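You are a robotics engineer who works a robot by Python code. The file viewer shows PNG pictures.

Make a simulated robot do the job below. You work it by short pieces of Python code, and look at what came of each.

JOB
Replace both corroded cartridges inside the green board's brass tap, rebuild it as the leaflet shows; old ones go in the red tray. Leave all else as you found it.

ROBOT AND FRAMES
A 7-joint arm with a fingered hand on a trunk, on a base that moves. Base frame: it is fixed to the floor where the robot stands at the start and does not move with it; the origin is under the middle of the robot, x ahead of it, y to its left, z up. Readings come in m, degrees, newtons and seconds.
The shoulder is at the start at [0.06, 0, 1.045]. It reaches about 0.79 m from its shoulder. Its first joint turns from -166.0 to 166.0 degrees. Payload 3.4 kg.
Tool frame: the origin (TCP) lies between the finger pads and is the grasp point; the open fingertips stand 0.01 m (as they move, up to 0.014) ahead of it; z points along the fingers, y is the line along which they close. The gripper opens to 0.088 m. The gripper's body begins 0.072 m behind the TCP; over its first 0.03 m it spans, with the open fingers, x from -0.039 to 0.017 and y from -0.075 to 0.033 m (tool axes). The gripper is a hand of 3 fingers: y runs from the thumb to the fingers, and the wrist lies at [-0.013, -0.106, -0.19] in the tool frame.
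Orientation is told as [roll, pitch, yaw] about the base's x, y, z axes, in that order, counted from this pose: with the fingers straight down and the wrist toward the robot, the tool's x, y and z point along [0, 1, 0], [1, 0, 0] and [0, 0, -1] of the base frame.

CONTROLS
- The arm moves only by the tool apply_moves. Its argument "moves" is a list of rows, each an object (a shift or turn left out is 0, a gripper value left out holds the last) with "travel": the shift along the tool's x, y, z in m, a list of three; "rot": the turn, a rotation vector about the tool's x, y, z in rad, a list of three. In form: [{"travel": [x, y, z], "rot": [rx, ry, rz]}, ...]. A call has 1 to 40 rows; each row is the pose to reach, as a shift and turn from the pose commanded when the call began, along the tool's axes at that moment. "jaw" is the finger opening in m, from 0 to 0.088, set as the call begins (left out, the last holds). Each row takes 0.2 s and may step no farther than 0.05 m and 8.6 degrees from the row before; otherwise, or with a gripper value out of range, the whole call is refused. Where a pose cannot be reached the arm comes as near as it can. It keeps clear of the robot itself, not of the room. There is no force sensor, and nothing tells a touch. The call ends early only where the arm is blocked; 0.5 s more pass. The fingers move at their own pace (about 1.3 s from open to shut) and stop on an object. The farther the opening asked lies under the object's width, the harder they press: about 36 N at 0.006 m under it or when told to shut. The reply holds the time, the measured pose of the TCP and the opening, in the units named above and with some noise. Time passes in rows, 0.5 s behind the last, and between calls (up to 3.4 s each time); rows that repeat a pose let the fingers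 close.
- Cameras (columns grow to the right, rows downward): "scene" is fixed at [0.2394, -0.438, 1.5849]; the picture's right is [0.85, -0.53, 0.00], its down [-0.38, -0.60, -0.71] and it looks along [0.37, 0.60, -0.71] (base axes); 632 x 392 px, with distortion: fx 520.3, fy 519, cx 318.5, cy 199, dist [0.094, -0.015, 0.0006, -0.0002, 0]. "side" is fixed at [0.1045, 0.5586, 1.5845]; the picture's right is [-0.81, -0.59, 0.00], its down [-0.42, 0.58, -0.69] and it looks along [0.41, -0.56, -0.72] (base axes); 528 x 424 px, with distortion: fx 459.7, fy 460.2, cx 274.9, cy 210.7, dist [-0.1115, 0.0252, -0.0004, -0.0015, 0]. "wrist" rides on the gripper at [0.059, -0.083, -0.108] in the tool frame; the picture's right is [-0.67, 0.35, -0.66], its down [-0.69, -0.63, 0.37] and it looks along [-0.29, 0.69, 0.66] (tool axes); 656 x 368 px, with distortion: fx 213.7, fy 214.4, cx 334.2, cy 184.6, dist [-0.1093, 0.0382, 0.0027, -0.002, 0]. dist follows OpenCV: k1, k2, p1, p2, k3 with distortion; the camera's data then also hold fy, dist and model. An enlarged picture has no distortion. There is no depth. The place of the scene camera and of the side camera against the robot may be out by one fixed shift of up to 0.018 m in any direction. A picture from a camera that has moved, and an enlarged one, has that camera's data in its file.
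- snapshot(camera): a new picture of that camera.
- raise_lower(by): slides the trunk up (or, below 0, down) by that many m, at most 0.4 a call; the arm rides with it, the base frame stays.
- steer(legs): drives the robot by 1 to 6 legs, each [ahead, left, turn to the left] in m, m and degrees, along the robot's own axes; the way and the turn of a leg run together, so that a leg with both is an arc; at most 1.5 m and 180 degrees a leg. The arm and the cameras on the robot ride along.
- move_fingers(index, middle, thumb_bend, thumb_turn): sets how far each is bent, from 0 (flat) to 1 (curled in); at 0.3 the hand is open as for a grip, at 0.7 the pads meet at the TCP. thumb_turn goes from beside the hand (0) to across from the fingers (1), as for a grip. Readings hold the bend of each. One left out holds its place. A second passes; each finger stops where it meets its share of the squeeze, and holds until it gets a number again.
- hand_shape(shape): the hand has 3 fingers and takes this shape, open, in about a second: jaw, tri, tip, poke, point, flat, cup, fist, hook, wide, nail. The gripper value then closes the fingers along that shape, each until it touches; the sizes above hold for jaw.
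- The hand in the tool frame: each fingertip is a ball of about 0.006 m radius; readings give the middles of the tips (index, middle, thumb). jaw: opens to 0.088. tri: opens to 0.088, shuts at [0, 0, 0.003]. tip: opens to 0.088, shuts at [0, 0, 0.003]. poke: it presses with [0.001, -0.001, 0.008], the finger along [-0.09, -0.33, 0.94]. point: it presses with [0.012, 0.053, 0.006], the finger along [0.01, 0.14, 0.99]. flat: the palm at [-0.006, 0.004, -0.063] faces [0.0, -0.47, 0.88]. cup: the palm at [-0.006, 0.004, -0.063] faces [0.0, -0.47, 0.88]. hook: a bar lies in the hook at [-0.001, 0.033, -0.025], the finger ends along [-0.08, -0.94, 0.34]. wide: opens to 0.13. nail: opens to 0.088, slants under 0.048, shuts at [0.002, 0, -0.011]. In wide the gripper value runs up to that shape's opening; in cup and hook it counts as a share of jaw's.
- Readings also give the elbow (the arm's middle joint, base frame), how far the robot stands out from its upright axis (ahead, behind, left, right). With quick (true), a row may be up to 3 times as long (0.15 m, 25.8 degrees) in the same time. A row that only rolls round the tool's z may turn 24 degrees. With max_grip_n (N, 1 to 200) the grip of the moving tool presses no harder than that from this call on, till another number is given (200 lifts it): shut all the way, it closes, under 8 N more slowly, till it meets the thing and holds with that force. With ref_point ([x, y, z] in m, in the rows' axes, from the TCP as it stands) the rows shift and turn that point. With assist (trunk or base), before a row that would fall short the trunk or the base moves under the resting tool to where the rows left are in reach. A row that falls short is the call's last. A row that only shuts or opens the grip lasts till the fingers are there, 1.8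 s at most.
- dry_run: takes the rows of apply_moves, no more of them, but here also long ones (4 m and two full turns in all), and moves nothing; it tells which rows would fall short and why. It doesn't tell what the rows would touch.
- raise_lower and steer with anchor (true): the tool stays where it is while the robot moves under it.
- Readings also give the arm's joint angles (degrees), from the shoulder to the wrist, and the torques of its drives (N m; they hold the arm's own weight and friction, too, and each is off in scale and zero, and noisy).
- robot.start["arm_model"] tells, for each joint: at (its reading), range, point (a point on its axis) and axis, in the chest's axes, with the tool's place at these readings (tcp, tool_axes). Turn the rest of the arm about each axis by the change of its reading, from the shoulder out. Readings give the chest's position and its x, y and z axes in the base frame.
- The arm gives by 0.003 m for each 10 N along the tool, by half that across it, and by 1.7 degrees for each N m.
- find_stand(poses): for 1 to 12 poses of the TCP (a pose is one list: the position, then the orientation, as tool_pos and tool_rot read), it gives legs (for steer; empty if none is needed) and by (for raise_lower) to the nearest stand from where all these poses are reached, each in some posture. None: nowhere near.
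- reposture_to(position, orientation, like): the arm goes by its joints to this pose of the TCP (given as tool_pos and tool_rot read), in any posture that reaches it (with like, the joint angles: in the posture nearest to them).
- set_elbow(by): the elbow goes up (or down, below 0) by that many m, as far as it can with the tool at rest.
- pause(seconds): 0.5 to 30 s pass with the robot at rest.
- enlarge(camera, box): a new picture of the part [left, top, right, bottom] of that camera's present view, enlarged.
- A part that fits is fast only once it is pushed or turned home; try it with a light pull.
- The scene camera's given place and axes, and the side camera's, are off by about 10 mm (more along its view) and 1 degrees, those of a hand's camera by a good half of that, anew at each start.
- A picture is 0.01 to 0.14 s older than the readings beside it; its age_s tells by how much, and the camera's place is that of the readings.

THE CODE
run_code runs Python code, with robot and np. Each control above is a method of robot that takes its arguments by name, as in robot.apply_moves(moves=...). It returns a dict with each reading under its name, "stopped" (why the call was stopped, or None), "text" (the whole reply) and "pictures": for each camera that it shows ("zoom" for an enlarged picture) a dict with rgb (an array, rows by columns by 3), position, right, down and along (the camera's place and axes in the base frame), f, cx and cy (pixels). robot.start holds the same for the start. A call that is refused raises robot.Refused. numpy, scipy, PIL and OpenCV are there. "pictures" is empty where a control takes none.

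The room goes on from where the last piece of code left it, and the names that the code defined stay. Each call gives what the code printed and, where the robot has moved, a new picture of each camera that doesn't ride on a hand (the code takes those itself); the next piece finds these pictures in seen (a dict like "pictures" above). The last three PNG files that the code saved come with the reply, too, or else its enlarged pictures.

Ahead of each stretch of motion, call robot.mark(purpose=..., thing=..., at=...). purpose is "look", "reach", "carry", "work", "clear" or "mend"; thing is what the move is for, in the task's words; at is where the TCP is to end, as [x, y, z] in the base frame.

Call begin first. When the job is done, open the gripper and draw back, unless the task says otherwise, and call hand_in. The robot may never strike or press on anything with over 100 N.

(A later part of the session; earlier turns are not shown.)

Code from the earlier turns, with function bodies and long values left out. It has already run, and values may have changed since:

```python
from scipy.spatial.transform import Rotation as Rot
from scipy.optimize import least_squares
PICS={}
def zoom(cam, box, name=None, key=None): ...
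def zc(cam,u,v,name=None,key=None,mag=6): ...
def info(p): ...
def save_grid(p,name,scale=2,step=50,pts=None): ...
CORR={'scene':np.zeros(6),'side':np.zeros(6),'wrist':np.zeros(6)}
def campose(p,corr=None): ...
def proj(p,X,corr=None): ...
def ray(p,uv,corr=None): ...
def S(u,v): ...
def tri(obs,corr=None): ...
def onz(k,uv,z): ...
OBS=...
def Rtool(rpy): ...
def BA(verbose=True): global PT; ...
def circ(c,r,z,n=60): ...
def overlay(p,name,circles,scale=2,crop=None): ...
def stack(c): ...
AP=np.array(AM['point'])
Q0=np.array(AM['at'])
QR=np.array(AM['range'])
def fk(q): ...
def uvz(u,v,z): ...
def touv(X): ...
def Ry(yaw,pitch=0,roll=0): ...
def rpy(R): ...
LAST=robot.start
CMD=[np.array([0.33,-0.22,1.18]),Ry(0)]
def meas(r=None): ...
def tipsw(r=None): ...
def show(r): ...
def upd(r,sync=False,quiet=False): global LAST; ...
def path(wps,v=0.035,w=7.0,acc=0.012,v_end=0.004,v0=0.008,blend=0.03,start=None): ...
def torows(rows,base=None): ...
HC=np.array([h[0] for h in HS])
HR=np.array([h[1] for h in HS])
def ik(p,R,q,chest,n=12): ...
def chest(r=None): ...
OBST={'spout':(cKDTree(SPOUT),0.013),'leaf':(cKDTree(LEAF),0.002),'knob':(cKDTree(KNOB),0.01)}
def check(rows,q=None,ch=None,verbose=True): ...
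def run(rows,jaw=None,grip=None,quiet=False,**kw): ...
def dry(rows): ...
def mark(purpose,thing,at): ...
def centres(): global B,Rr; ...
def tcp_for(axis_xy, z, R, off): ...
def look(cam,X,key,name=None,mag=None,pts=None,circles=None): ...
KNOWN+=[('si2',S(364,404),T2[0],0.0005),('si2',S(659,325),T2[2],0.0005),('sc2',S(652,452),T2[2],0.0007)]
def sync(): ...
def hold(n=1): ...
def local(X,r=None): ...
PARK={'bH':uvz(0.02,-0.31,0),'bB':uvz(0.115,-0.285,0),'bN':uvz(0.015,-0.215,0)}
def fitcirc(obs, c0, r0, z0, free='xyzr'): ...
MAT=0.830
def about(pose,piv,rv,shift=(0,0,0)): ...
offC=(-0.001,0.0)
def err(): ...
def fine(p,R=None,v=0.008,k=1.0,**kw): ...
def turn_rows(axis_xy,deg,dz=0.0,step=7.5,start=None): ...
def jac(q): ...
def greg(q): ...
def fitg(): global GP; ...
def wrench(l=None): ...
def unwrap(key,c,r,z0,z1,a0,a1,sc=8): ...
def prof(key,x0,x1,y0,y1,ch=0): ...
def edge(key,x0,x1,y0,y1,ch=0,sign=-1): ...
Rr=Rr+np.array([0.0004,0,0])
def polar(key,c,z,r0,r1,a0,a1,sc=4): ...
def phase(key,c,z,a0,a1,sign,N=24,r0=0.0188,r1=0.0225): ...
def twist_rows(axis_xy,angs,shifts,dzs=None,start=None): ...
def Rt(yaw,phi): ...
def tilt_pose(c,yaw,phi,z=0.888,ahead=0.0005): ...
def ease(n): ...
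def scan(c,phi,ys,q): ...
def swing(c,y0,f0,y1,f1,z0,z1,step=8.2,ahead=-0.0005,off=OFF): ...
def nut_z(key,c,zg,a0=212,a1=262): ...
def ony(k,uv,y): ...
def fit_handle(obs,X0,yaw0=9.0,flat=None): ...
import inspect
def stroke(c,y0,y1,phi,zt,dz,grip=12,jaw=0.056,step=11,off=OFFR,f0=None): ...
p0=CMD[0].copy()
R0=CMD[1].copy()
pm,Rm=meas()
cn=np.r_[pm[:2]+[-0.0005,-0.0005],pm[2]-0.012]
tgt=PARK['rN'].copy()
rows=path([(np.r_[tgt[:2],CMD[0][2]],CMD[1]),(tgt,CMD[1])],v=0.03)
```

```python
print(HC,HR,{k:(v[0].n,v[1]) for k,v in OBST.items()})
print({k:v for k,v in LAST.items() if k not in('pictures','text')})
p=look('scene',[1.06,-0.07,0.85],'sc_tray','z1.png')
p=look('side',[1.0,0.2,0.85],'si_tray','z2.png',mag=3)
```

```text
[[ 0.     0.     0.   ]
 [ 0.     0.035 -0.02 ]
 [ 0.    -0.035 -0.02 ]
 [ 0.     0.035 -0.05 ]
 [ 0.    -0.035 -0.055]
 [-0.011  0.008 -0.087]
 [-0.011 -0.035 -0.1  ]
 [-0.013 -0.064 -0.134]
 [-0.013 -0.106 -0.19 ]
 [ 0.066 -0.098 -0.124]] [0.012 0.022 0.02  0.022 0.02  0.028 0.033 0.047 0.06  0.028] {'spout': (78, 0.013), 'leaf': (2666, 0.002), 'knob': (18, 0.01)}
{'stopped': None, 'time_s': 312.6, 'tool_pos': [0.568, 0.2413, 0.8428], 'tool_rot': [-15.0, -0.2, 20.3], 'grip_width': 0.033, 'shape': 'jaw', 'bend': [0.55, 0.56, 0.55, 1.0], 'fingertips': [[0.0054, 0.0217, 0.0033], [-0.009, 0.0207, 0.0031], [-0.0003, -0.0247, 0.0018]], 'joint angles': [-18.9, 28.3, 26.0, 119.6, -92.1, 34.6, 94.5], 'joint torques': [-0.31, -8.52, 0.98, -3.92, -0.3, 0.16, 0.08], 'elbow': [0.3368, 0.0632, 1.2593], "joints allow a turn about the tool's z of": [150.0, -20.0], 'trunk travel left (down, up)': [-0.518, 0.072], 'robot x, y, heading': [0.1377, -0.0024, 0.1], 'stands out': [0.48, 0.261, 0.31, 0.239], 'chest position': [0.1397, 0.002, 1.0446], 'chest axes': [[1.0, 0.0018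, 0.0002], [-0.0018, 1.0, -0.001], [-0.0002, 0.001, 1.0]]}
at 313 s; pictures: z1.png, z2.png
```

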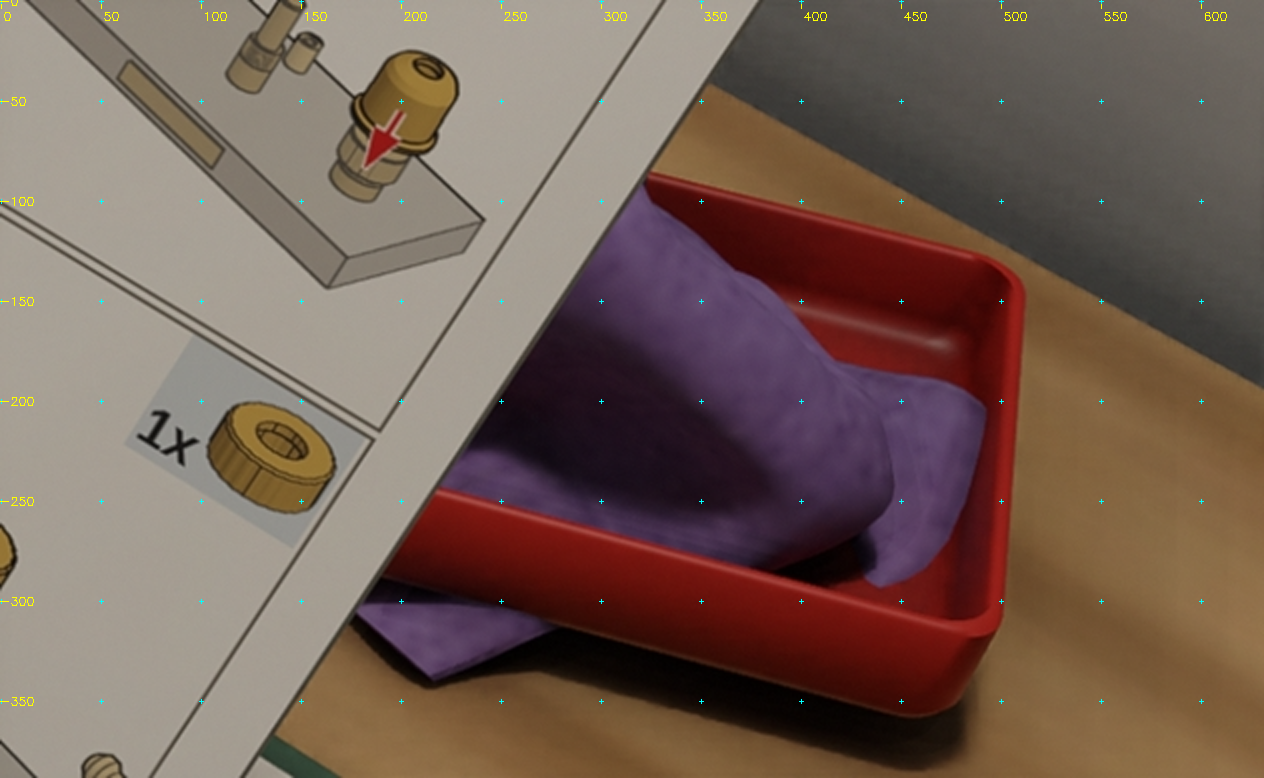

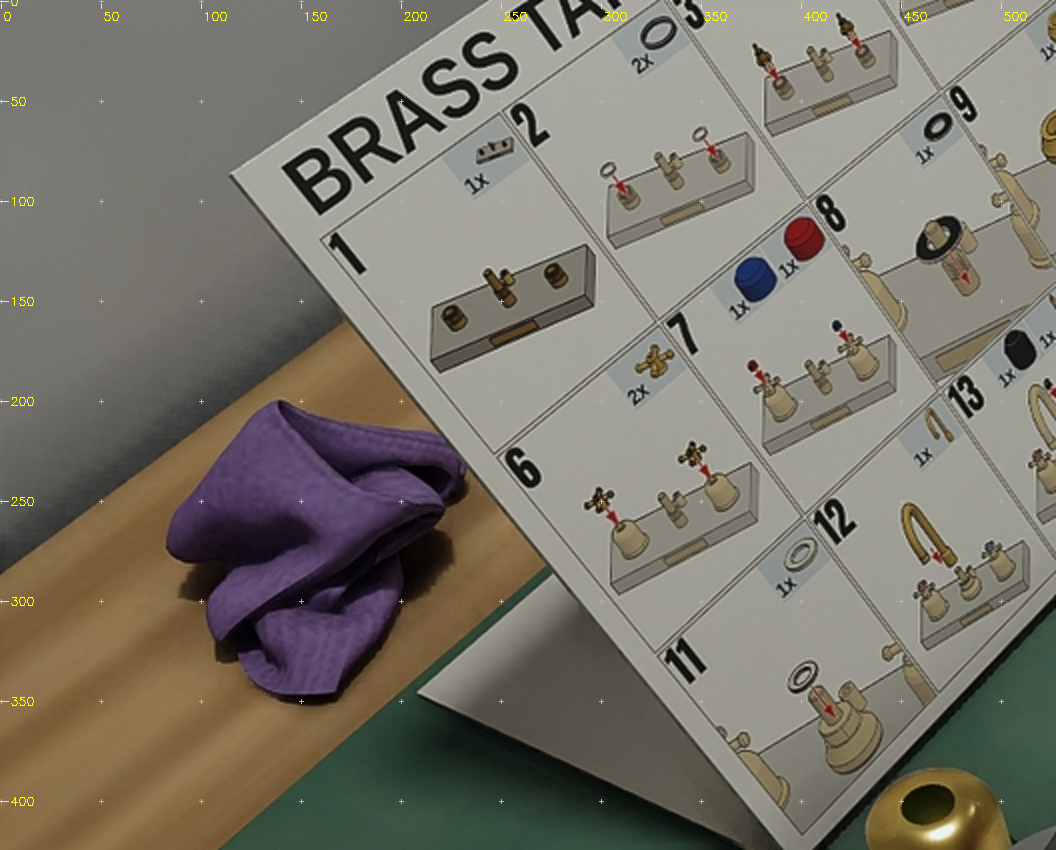

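```python
print(QR, np.round(AP,3), np.round(Q0,1))
print(touv(np.array([1.069,-0.083,0.86])), touv(np.array([0.1377,-0.0024,0])))
L=OBST['leaf'][0].data; print(np.round(np.array([touv(x) for x in L]).min(0),3),np.round(np.array([touv(x) for x in L]).max(0),3))
def chestat(x,y,h,dz=0):
    Rb=Rot.from_euler('z',h,degrees=True).as_matrix(); return (np.array([x,y,1.0446+dz])+Rb@[0.002,0.0044,0],Rb)
def body(q,ch):
    t,Rl,pts=fk(q); p=ch[0]+ch[1]@t; R=ch[1]@Rl; P=ch[0]+pts@ch[1].T
    Cc=np.vstack([p+HC@R.T,[P[5]+s*(P[3]-P[5]) for s in np.linspace(0,1,8)]]); rr=np.r_[HR,np.full(8,0.05)]
    return p,R,P,Cc,rr
DROP=np.array([1.066,-0.088,0.862])
from scipy.optimize import minimize
def opt(vS,h,uS=-0.275,seed=0,roll0=0,dz=0):
    s=uvz(uS,vS,0); b=s-0.06*np.array([np.cos(np.radians(h)),np.sin(np.radians(h)),0]); ch=chestat(b[0],b[1],h,dz)
    def cl(q):
        p,R,P,Cc,rr=body(q,ch); d=OBST['leaf'][0].query(Cc)[0]-rr; dz_=(Cc[1:,2]-rr[1:]-np.r_[np.full(4,0.845),np.full(13,0.84)])
        return p,R,d,dz_
    def res(q):
        p,R,d,dz_=cl(q); c=p+0.012*R[:,2]
        m=np.minimum(q-QR[:,0],QR[:,1]-q)
        return np.r_[(c-DROP)*1000,np.clip(0.04-d,0,None)*100,np.clip(0.03-dz_,0,None)*100,np.clip(25-m,0,None)*0.1,max(0,28-q[3])*0.2,q[2]*0.02,(q[4]+q[6]-roll0)*0.002]
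    rng=np.random.default_rng(seed); q0=np.array([0,80,0,35,roll0/2,10,roll0/2])+rng.normal(0,10,7)
    so=least_squares(res,q0); q=so.x; p,R,d,dz_=cl(q)
    return so.cost,q,ch,p,R,d.min(),dz_.min(),b
for vS in [-0.2,-0.27,-0.33]:
  for r0 in [-120,0,120,200]:
    c,q,ch,p,R,d,dz_,b=opt(vS,8.5,roll0=r0)
    print(vS,r0,round(c,2),np.round(q),np.round(touv(p),3),np.round(rpy(R)),'z',np.round(R[:,2],2),'x',np.round(R[:,0],2),round(d,3),round(dz_,3),np.round(b,3))
```

```text
[[-164.  164.]
 [ -84.  118.]
 [-147.  147.]
 [   2.  147.]
 [-164.  164.]
 [-115.  115.]
 [-172.  172.]] [[ 0.061 -0.    -0.153]
 [ 0.061 -0.     0.   ]
 [ 0.049  0.011  0.077]
 [ 0.042  0.011  0.262]
 [ 0.099 -0.066  0.305]
 [ 0.226 -0.233  0.325]
 [ 0.268 -0.233  0.269]] [ 43.8 -12.2  -9.   96.6  28.1  73.3 -55.8]
[ 0.4685 -0.1891  0.86  ] [-0.4407  0.028   0.    ]
[ 0.164 -0.21   0.83 ] [0.36  0.208 1.096]
-0.2 -120 107.5 [ -4.  79.   8.  28. -52.  21. -18.] [ 0.459 -0.186  0.87 ] [-53.   4.  48.] z [ 0.56 -0.57 -0.6 ] x [-0.48  0.37 -0.8 ] -0.039 0.012 [ 0.276 -0.212  0.   ]
-0.2 0 108.58 [  0.  74.   4.  36. -21.  11. -10.] [ 0.46  -0.19   0.872] [-26. -17.  31.] z [ 0.46 -0.24 -0.86] x [-0.35  0.84 -0.42] -0.033 0.014 [ 0.276 -0.212  0.   ]
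-0.2 120 10.42 [ 17.  89.  26.  25.  77.  31. -97.] [ 0.458 -0.199  0.871] [ 21. -40.  16.] z [ 0.47  0.51 -0.72] x [-0.48  0.83  0.28] 0.02 -0.002 [ 0.276 -0.212  0.   ]
-0.2 200 42.47 [ 10.  85.   0.  25.  82.  44. 195.] [ 0.454 -0.194  0.869] [-60.  -7.  93.] z [ 0.86  0.1  -0.5 ] x [-0.5   0.07 -0.86] -0.0 -0.006 [ 0.276 -0.212  0.   ]
-0.27 -120 7.98 [  7.  86.   8.  26. -88. -34.  72.] [ 0.458 -0.198  0.871] [  3. -41.  37.] z [ 0.49  0.43 -0.76] x [-0.62  0.78  0.04] 0.024 -0.001 [ 0.286 -0.282  0.   ]
-0.27 0 8.17 [  12.   88.   32.   25.   66.   29. -106.] [ 0.458 -0.198  0.871] [  3. -41.  37.] z [ 0.49  0.43 -0.76] x [-0.62  0.78  0.03] 0.024 -0.001 [ 0.286 -0.282  0.   ]
-0.27 120 10.62 [ 4. 84.  2. 24. 52. 25. 20.] [ 0.46  -0.203  0.868] [ 61.  15. -26.] z [ 0.27  0.84 -0.46] x [0.41 0.33 0.85] 0.015 0.002 [ 0.286 -0.282  0.   ]
-0.27 200 35.93 [  3.  83.  -2.  27.  84.  42. 195.] [ 0.454 -0.194  0.869] [-60.  -4.  97.] z [ 0.86  0.14 -0.49] x [-0.5   0.01 -0.87] 0.005 -0.002 [ 0.286 -0.282  0.   ]
-0.33 -120 127.19 [-19.  78. -13.  35. -51.   7.  -0.] [ 0.457 -0.188  0.869] [-57.  -1.  60.] z [ 0.74 -0.4  -0.54] x [-0.46  0.29 -0.84] -0.041 0.011 [ 0.295 -0.341  0.   ]
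-0.33 0 7.72 [   7.   88.   34.   25.   66.   24. -108.] [ 0.458 -0.198  0.872] [  2. -40.  39.] z [ 0.49  0.43 -0.76] x [-0.64  0.77  0.02] 0.026 -0.001 [ 0.295 -0.341  0.   ]
-0.33 120 10.4 [-2. 84. -0. 24. 52. 22. 25.] [ 0.46  -0.203  0.868] [ 62.  14. -25.] z [ 0.27  0.85 -0.46] x [0.4  0.33 0.86] 0.015 0.002 [ 0.295 -0.341  0.   ]
-0.33 200 10.06 [ 13. 101.  98.  26. 143. -20. 109.] [ 0.458 -0.198  0.872] [ -2. -39.  42.] z [ 0.49  0.39 -0.78] x [-0.65  0.76 -0.03] 0.022 0.001 [ 0.295 -0.341  0.   ]
at 313 s; pictures: none, as the robot has not moved
```

```python
mark('clear','red side nut',CMD[0]+[0,0,0.05])
run(hold(),jaw=0.054,quiet=True)
Rg=Ry(0); gc=tcp_for(Rr,0.901,Rg,offC)
p0=CMD[0].copy()
rows=path([(np.r_[p0[:2],0.945],Rt(10,-7)),(np.r_[gc[:2],0.945],Rg),(gc+[0,0,0.007],Rg)],v=0.03)
check(rows)
mark('reach','old red side cartridge',gc)
r=run(rows[:4],quiet=True) if False else None
r=run(rows)
p=look('scene',np.r_[Rr[:2],0.90],'sc65','z1.png')
p=look('side',np.r_[Rr[:2],0.90],'si65','z2.png')
p=look('wrist',np.r_[Rr[:2],0.90],'w65','z3.png',mag=3,circles=[circ(Rr,0.009,0.903,24),circ(Rr,0.0158,0.8894,24),circ(Rr,0.0035,0.9203,8)])
```

```text
rows 10 clear {'spout': (0.036, 9, 8), 'leaf': (0.1, 0, 1), 'knob': (0.067, 9, 1)} ikerr 0.0001 q [  2.   4.  27. 134. -64.  18.  83.] elbow [0.2489 0.0163 1.3025]
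t 316.6 stop None pos [0.5645 0.1364 0.9084] rot [0.1, 0.0, 0.1] err mm [-0.3 -0.6  0.4] w 0.0525
  tips [[0.006, 0.0322, 0.0027], [-0.0091, 0.0333, 0.0039], [0.0002, -0.0344, 0.0034]] q [0.0, 4.1, 25.3, 133.4, -63.4, 18.2, 81.9] tq [-0.43, -5.6, 0.3, -4.43, -0.15, -0.07, 0.08] elbow [0.2479, 0.0165, 1.2992]
at 317 s; pictures: scene, side, z1.png, z2.png, z3.png
```

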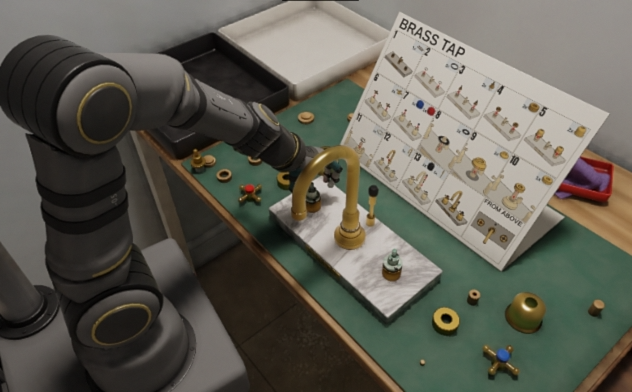

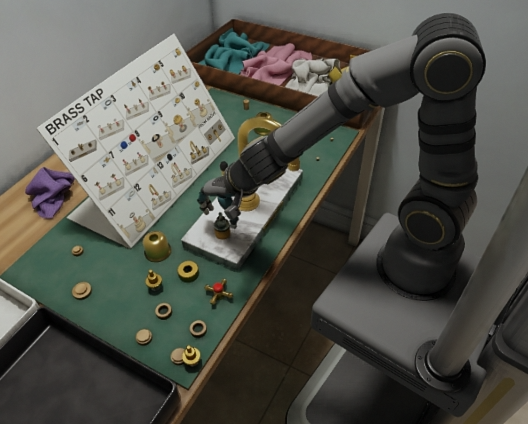

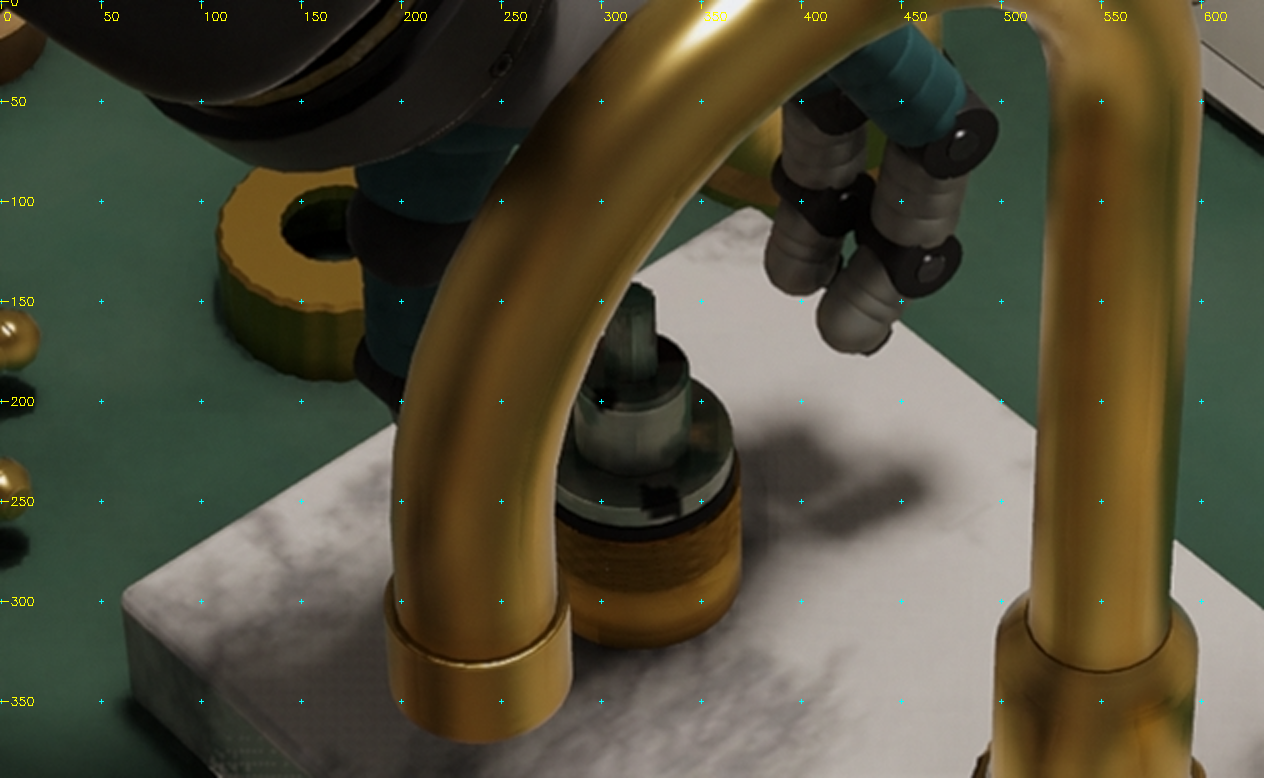

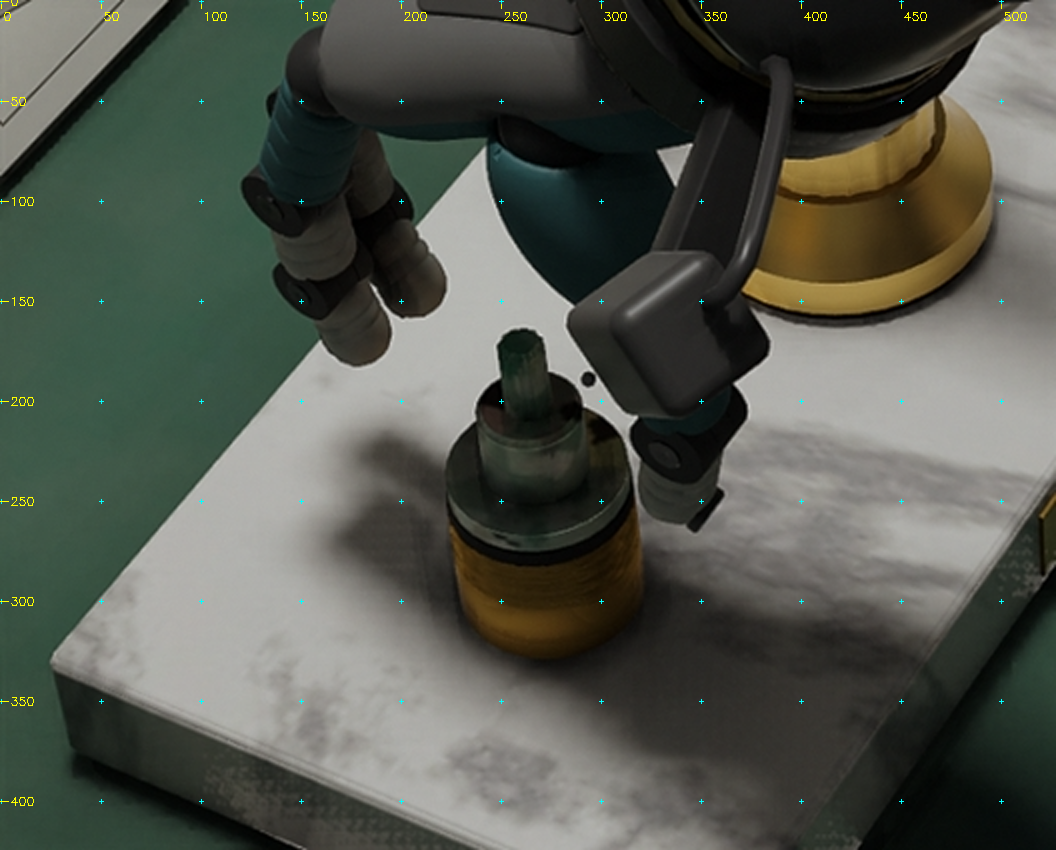

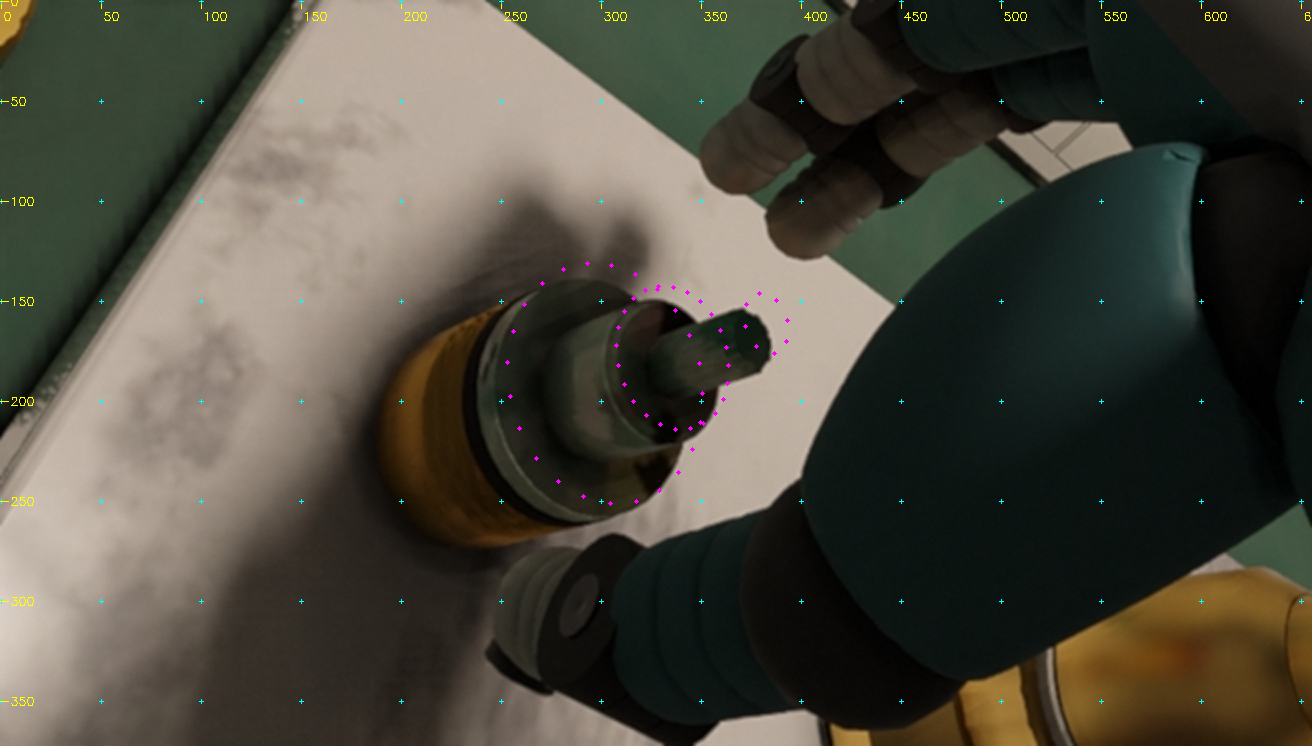

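```python
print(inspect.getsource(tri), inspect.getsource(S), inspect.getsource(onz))
X,res=tri([('sc65',S(635,296)),('si65',S(521,342))]); print('stem',X,res)
print('idx',tri([('sc65',S(798,262)),('si65',S(357,334))]),'mid',tri([('sc65',S(852,320)),('si65',S(415,286))]))
print(tipsw())
print('wrist pred tips',proj(PICS['w65'],tipsw())*2+0.5,'stem',proj(PICS['w65'],X)*2+0.5)
print(fitcirc([('si65',[(448,480),(470,520),(500,534),(540,540),(590,527),(620,500),(631,470)])],Rr,0.0158,0.8894,'xy'))
print(fitcirc([('si65',[(454,600),(475,638),(510,655),(548,659),(595,647),(630,617),(643,580)])],Rr,0.016,0.856,'xyr'))
print(fitcirc([('sc65',[(585,640),(620,648),(660,646),(700,633),(728,612),(741,580)])],Rr,0.016,0.856,'xyr'))
print(CORR['wrist'], len(KNOWN), list(OBS)[:60])
```

```text
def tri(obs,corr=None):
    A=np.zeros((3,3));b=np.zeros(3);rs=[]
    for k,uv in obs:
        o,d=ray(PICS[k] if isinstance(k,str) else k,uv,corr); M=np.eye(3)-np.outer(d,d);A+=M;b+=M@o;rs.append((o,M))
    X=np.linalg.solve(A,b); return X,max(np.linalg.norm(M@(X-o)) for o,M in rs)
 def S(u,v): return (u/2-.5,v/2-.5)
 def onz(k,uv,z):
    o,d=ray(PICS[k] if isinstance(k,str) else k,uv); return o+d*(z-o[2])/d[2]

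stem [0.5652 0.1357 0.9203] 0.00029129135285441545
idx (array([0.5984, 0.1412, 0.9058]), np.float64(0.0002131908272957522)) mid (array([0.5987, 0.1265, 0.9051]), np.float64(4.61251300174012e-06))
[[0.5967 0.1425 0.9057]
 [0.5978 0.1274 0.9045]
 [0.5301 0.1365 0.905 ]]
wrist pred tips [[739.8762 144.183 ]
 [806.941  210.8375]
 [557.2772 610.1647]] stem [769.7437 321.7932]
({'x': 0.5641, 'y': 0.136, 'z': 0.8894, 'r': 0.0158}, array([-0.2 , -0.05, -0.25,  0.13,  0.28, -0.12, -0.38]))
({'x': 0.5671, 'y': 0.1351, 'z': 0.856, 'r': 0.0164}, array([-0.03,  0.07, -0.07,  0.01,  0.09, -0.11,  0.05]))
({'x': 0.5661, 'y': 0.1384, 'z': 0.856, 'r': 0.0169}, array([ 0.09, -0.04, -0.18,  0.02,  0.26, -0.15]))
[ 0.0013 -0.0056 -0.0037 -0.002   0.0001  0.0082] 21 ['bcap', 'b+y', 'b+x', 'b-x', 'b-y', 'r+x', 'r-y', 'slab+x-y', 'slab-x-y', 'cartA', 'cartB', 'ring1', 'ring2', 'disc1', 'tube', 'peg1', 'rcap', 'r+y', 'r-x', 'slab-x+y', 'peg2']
at 317 s; pictures: none, as the robot has not moved
```

```python
r=run(path([(CMD[0]+[-0.0004,0.0012,-0.0072],CMD[1])],v=0.008,v0=0.005,v_end=0.002),jaw=0.04)
r=run(hold(),jaw=0.0,grip=20); print(wrench(),np.round(tipsw()-np.r_[Rr[:2],0],4))
mark('work','old red side cartridge',CMD[0]+[0,0,0.05])
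r=run(path([(CMD[0]+[0,0,0.005],CMD[1])],v=0.003,v0=0.002,v_end=0.002)); print(wrench())
p=look('scene',np.r_[Rr[:2],0.90],'sc66','z1.png')
p=look('side',np.r_[Rr[:2],0.90],'si66','z2.png')
p=look('wrist',np.r_[Rr[:2],0.90],'w66','z3.png',mag=3)
```

```text
t 317.6 stop None pos [0.5643 0.1374 0.9026] rot [0.1, 0.0, 0.1] err mm [-0.1 -0.8  1.8] w 0.0377
  tips [[0.0047, 0.0229, 0.0033], [-0.0098, 0.0247, 0.0027], [0.0004, -0.0239, 0.0023]] q [-0.9, 5.4, 24.9, 133.6, -68.4, 18.2, 87.1] tq [0.15, -5.62, 0.02, -4.35, -0.21, -0.12, 0.08] elbow [0.2559, 0.0148, 1.3001]
t 319.8 stop None pos [0.5644 0.1374 0.9026] rot [0.1, 0.0, 0.1] err mm [ 0.  -0.8  1.8] w 0.0099
  tips [[0.0054, 0.0094, 0.0031], [-0.0092, 0.009, 0.004], [0.0007, -0.0137, 0.0022]] q [-0.9, 5.4, 24.8, 133.6, -68.5, 18.2, 87.1] tq [0.06, -6.26, 0.09, -4.18, -0.14, -0.12, 0.07] elbow [0.2559, 0.0148, 1.3001]
[-1.32  0.03  0.48 -0.17  0.1  -0.2 ] [[ 0.009   0.0068  0.8995]
 [ 0.0086 -0.0078  0.8986]
 [-0.0141  0.0021  0.9004]]
t 320.5 stop None pos [0.5644 0.1373 0.9055] rot [0.0, 0.0, 0.1] err mm [ 0.  -0.9 -0.3] w 0.0097
  tips [[0.0054, 0.0094, 0.0031], [-0.0092, 0.009, 0.004], [0.0007, -0.0137, 0.0022]] q [-0.6, 4.5, 25.2, 133.5, -65.4, 18.3, 84.1] tq [0.11, -6.55, 0.52, -4.63, -0.04, -0.17, 0.03] elbow [0.2494, 0.0144, 1.2986]
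[-2.08  0.33  3.59 -0.23  0.6  -0.17]
at 321 s; pictures: scene, side, z1.png, z2.png, z3.png
```

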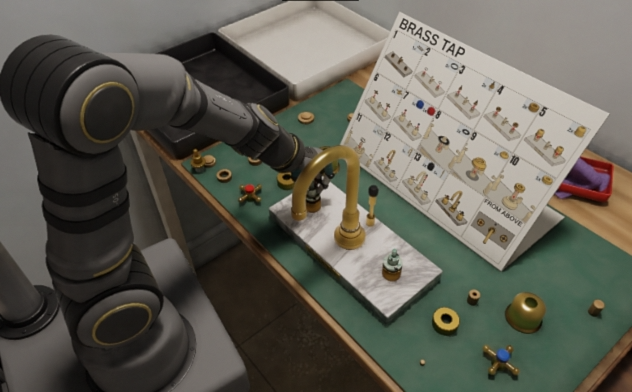

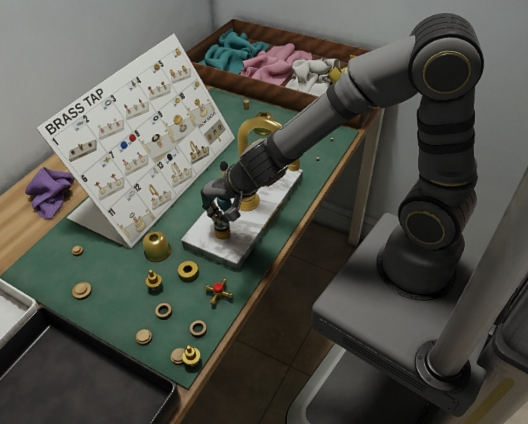

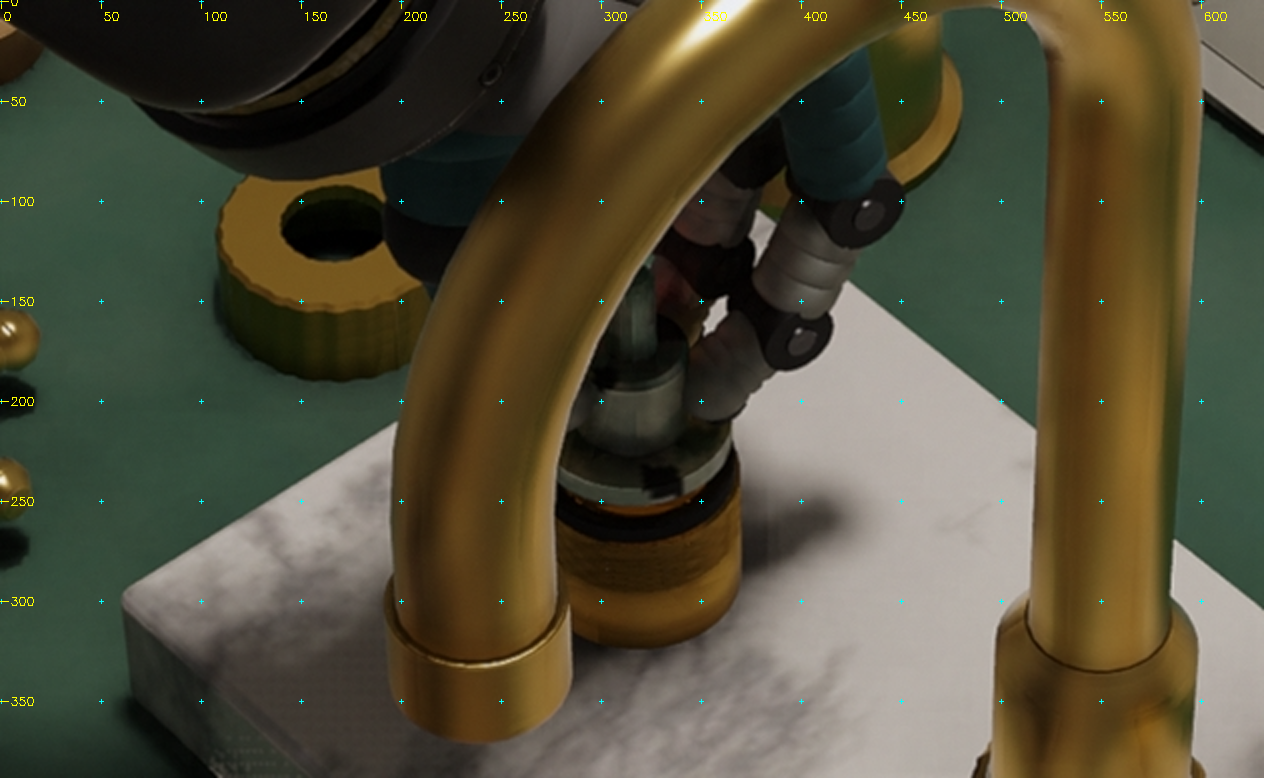

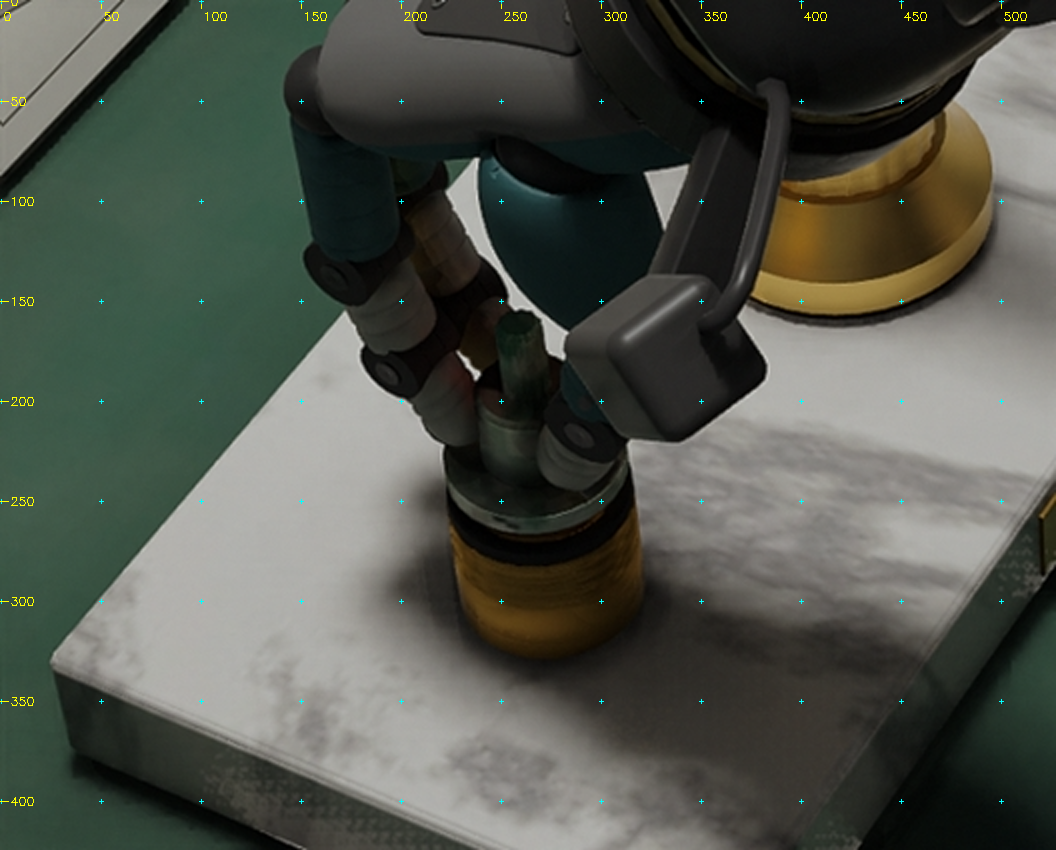

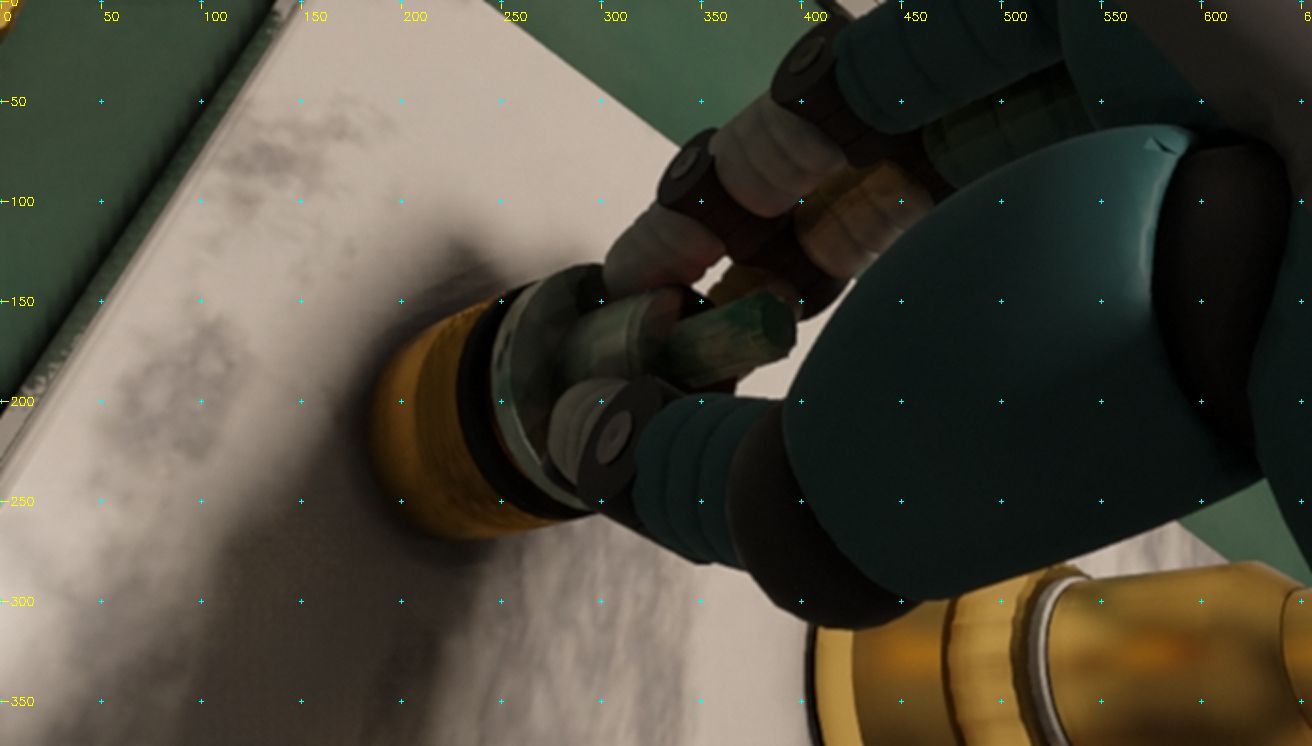

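```python
mark('carry','old red side cartridge',[1.06,-0.095,0.877])
r=run(path([(CMD[0]+[0,0,0.05],CMD[1])],v=0.012,v0=0.003,v_end=0.006)); print(wrench())
p=look('scene',np.r_[Rr[:2],0.90],'sc67','z1.png')
p=look('side',np.r_[Rr[:2],0.90],'si67','z2.png')
p=look('wrist',np.r_[Rr[:2],0.905],'w67','z3.png',mag=3)
```

```text
t 322.1 stop None pos [0.5649 0.1368 0.9555] rot [0.1, 0.0, 0.1] err mm [ 0.5 -1.4 -0.3] w 0.0097
  tips [[0.0054, 0.0094, 0.0031], [-0.0092, 0.009, 0.004], [0.0007, -0.0137, 0.0022]] q [0.5, -3.6, 25.2, 130.5, -36.3, 22.6, 55.2] tq [-0.02, -5.6, -0.47, -5.42, -0.06, -0.28, 0.01] elbow [0.2156, 0.0151, 1.3027]
[-1.06 -0.94  4.01  0.21  0.86  0.15]
at 322 s; pictures: scene, side, z1.png, z2.png, z3.png
```

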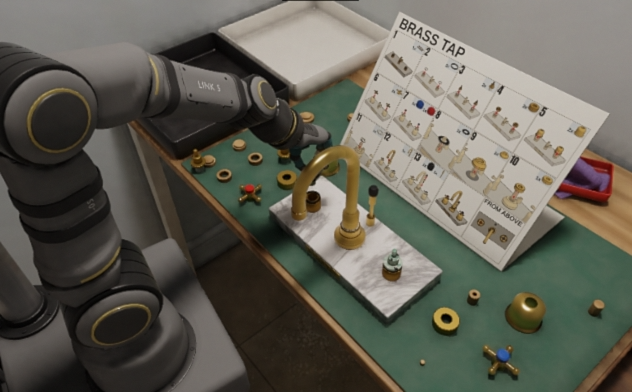

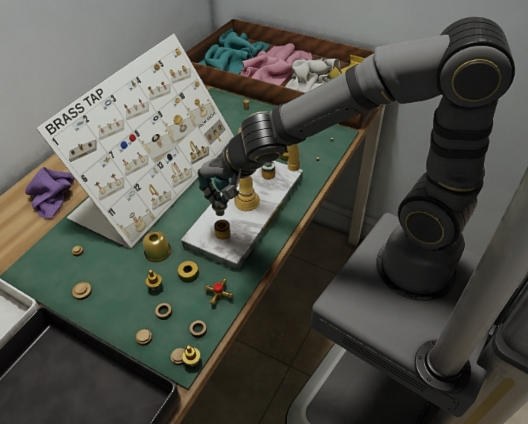

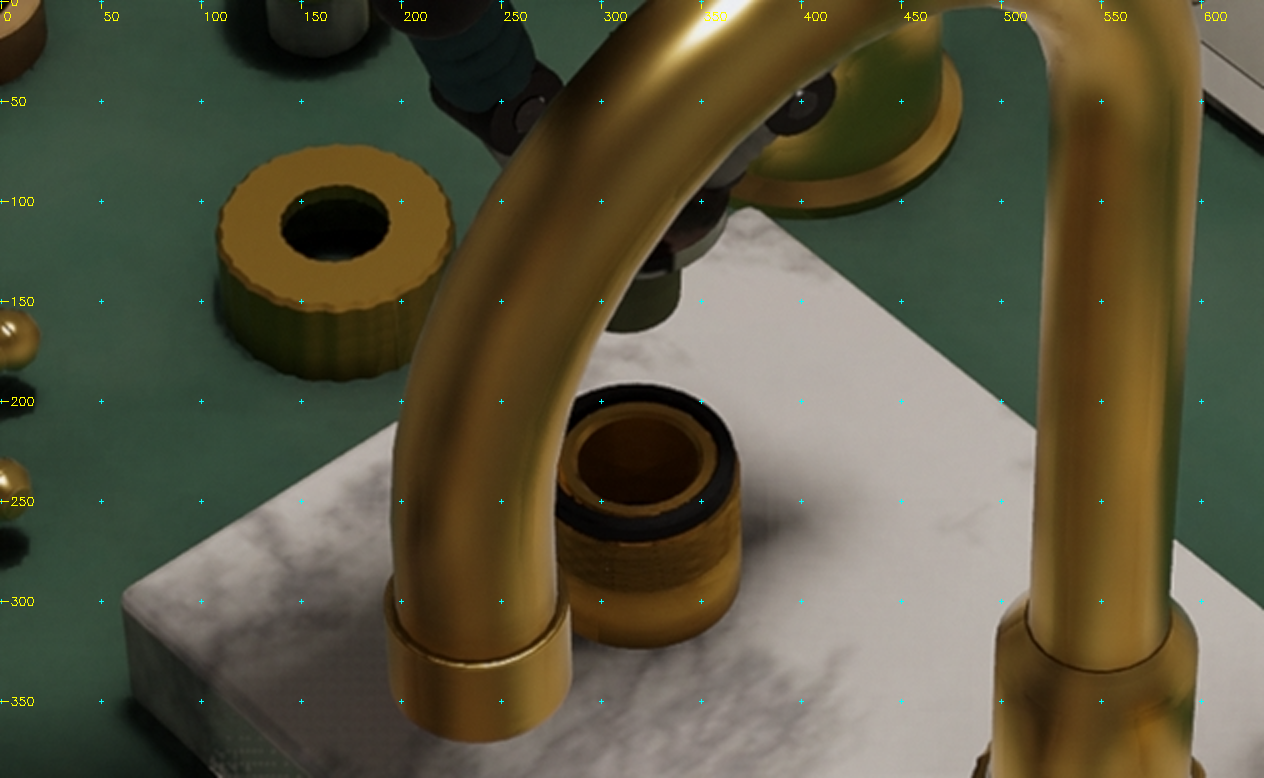

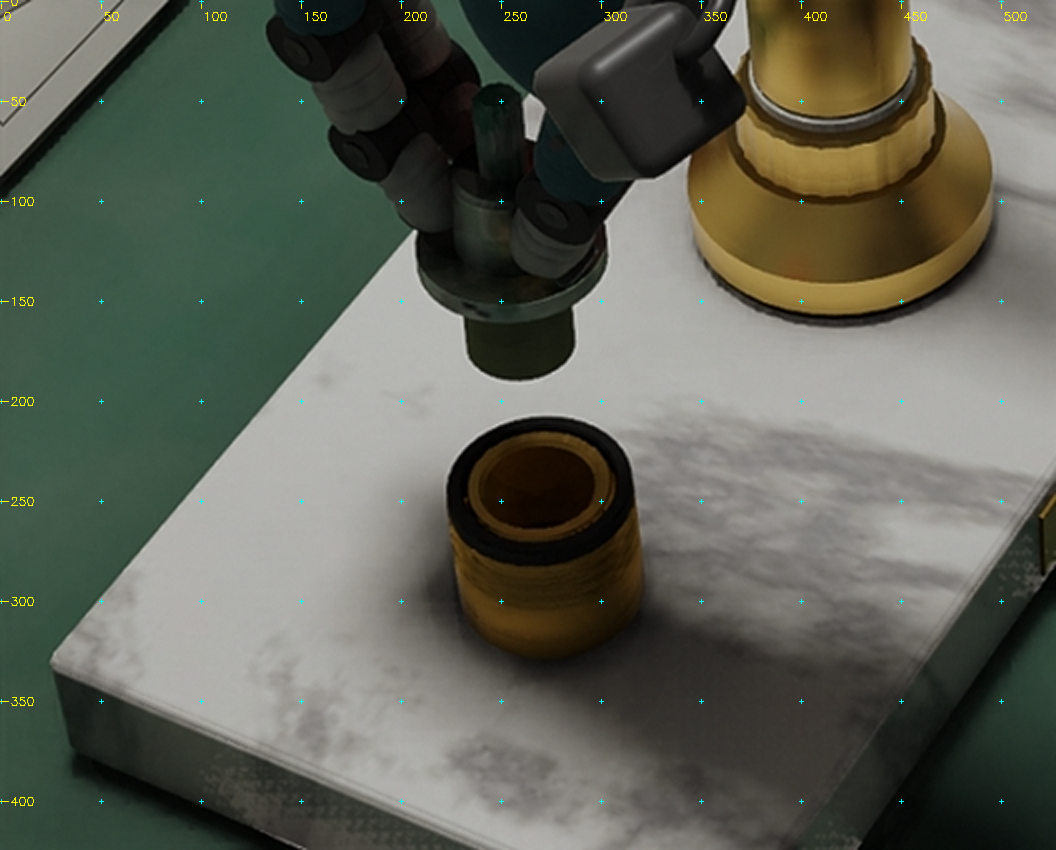

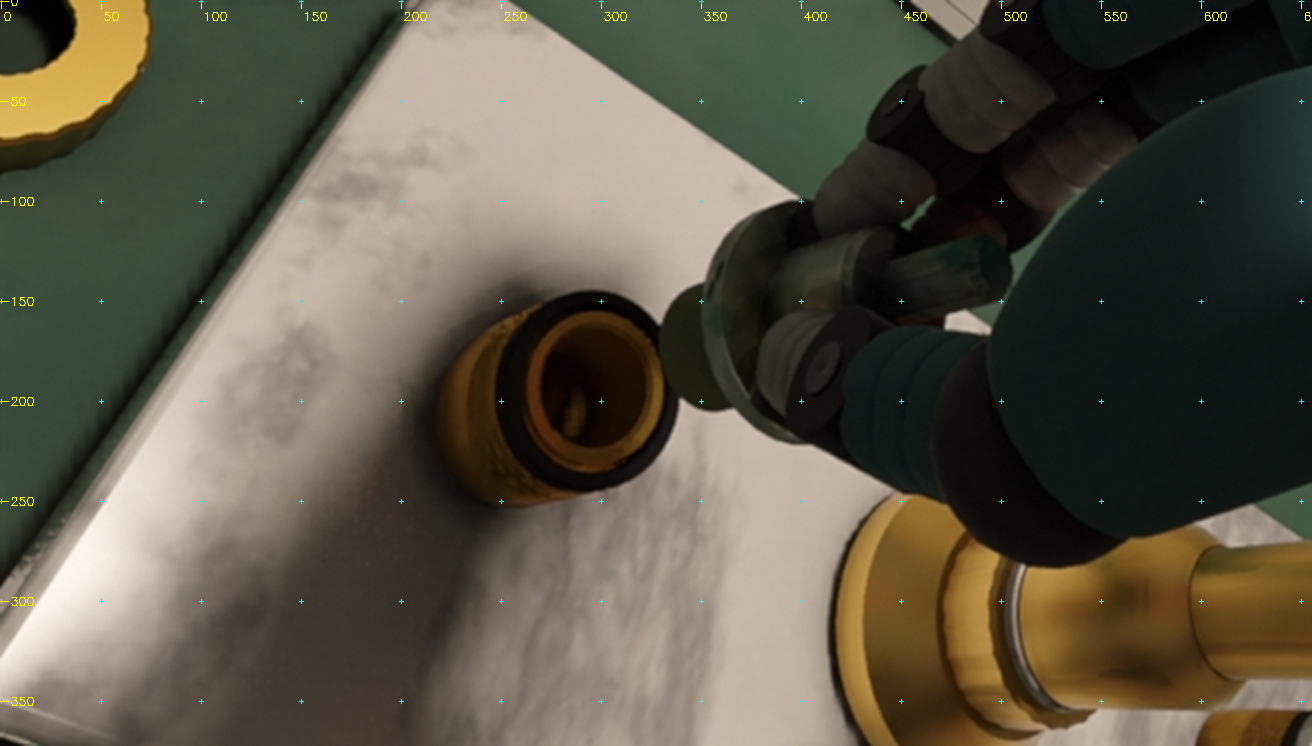

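```python
ob=[('sc67',[(578,461),(590,434),(615,421),(641,417),(670,422),(694,438),(703,460),(692,486),(668,500),(640,505),(610,499),(588,483)]),
    ('si67',[(480,490),(490,465),(512,451),(540,446),(570,452),(590,468),(596,487),(586,509),(563,523),(536,528),(508,523),(488,508)])]
print('bore',fitcirc(ob,Rr,0.01,0.886))
ob=[('sc67',[(600,390),(638,383),(690,394),(725,422),(737,455)]),('si67',[(448,485),(465,450),(500,424),(545,416),(590,425),(622,452),(634,485)])]
print('seal',fitcirc(ob,Rr,0.0158,0.886,'xyr'))
print('nut',fitcirc([('sc67',[(281,225),(296,196),(335,185),(372,195),(389,223),(373,251),(335,262),(297,252)])],PARK['rN'],0.0095,0.8485,'xyr'))
h=8.5; s=uvz(-0.272,-0.28,0); bB=s-0.06*np.array([np.cos(np.radians(h)),np.sin(np.radians(h)),0]); print(bB)
chB=chestat(bB[0],bB[1],h)
lift=path([(np.r_[CMD[0][:2],1.06],Ry(0,-5)),(np.r_[CMD[0][:2]+[0.01,-0.03],1.17],Ry(0,-20))],v=0.035)
q1,_,_=check(lift)
pB,RB,P,Cc,rr=body(q1,chB); print('after drive',pB,touv(pB),rpy(RB))
# sweep while driving
m={}
for t in np.linspace(0,1,21):
    ch=chestat(0.1377+t*(bB[0]-0.1377),-0.0024+t*(bB[1]+0.0024),t*h); p,R,P,Cc,rr=body(q1,ch)
    Cc=np.vstack([Cc,p+0.03*R[:,2],[P[1]+s*(P[3]-P[1]) for s in np.linspace(0,1,6)]]); rr=np.r_[rr,0.016,np.full(6,0.07)]
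    for n,(tree,r0) in OBST.items(): m[n]=min(m.get(n,9),(tree.query(Cc)[0]-rr-r0).min())
print(m)
RT=Rtool([3,-41,39])
def traypath(T,start,RT=RT):
    return path([(uvz(0.24,-0.30,1.06),Rtool([2,-38,30])),(uvz(0.40,-0.275,0.95),RT),(T+[0,0,0.035],RT)],v=0.04,blend=0.05,start=start)
for T in [uvz(0.458,-0.198,0.877),uvz(0.45,-0.18,0.877),uvz(0.463,-0.207,0.877)]:
    rows=traypath(T,(pB,RB)); q2,_,_=check(rows,q1,chB); check(path([(T,RT)],v=0.01,start=rows[-1]),q2,chB)
print(robot.find_stand(poses=[list(map(float,np.r_[uvz(0.458,-0.198,0.877),3,-41,39]))])['text'])
```

```text
bore ({'x': 0.5656, 'y': 0.1358, 'z': 0.8839, 'r': 0.0096}, array([ 0.06,  0.21, -0.08, -0.12, -0.03,  0.14,  0.26,  0.2 , -0.11, -0.18, -0.29, -0.3 ,  0.16,  0.24, -0.04, -0.33, -0.31,  0.02,  0.43,  0.53,  0.14,
       -0.14, -0.25, -0.22]))
seal ({'x': 0.5647, 'y': 0.1359, 'z': 0.886, 'r': 0.0154}, array([-0.48, -0.05,  0.1 ,  0.26,  0.62,  0.24, -0.17, -0.02, -0.41, -0.48, -0.35,  0.74]))
nut ({'x': 0.5678, 'y': 0.2399, 'z': 0.8485, 'r': 0.0093}, array([-0.19,  0.3 ,  0.02, -0.18, -0.1 ,  0.24,  0.03, -0.12]))
[ 0.2906 -0.291   0.    ]
rows 10 clear {'spout': (0.042, 0, 7), 'leaf': (0.166, 0, 1), 'knob': (0.077, 0, 1)} ikerr 0.0002 q [ -4. -27.  14. 119. -19.  34.  31.] elbow [0.1121 0.0028 1.2923]
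after drive [ 0.7068 -0.1176  1.17  ] [ 0.1052 -0.1699  1.17  ] [  0.0402 -19.9721   8.3798]
{'spout': np.float64(0.06129728675601949), 'leaf': np.float64(0.17298256249633037), 'knob': np.float64(0.17078489371084327)}
rows 16 clear {'spout': (0.155, 0, 9), 'leaf': (0.018, 15, 9), 'knob': (0.258, 0, 2)} ikerr 0.0616 q [-158.  -84. -114.   34.   18.   22.  -90.] elbow [ 0.6128 -0.3065  1.0581]
rows 4 clear {'spout': (0.258, 3, 17), 'leaf': (0.019, 0, 9), 'knob': (0.274, 3, 15)} ikerr 0.0691 q [-163.  -84. -130.   29.   46.   26. -104.] elbow [ 0.6144 -0.2896  1.0498]
rows 17 clear {'spout': (0.155, 0, 9), 'leaf': (0.009, 16, 7), 'knob': (0.258, 0, 2)} ikerr 0.0569 q [-156.  -84. -111.   42.   16.   17.  -90.] elbow [ 0.6112 -0.3181  1.0599]
rows 4 clear {'spout': (0.268, 3, 16), 'leaf': (0.008, 3, 7), 'knob': (0.275, 0, 9)} ikerr 0.0577 q [-160.  -84. -123.   38.   44.   20. -109.] elbow [ 0.6133 -0.3036  1.0532]
rows 16 clear {'spout': (0.155, 0, 9), 'leaf': (0.018, 15, 9), 'knob': (0.258, 0, 2)} ikerr 0.0695 q [-161.  -84. -116.   28.   20.   26.  -89.] elbow [ 0.6139 -0.2951  1.0568]
rows 4 clear {'spout': (0.255, 2, 17), 'leaf': (0.019, 0, 9), 'knob': (0.275, 2, 16)} ikerr 0.0927 q [-164.  -84. -134.   23.   46.   30. -100.] elbow [ 0.6145 -0.2876  1.0481]
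legs: [[0.3, -0.075, 0.0]]
by: -0.2
at 322 s; pictures: scene, side
```

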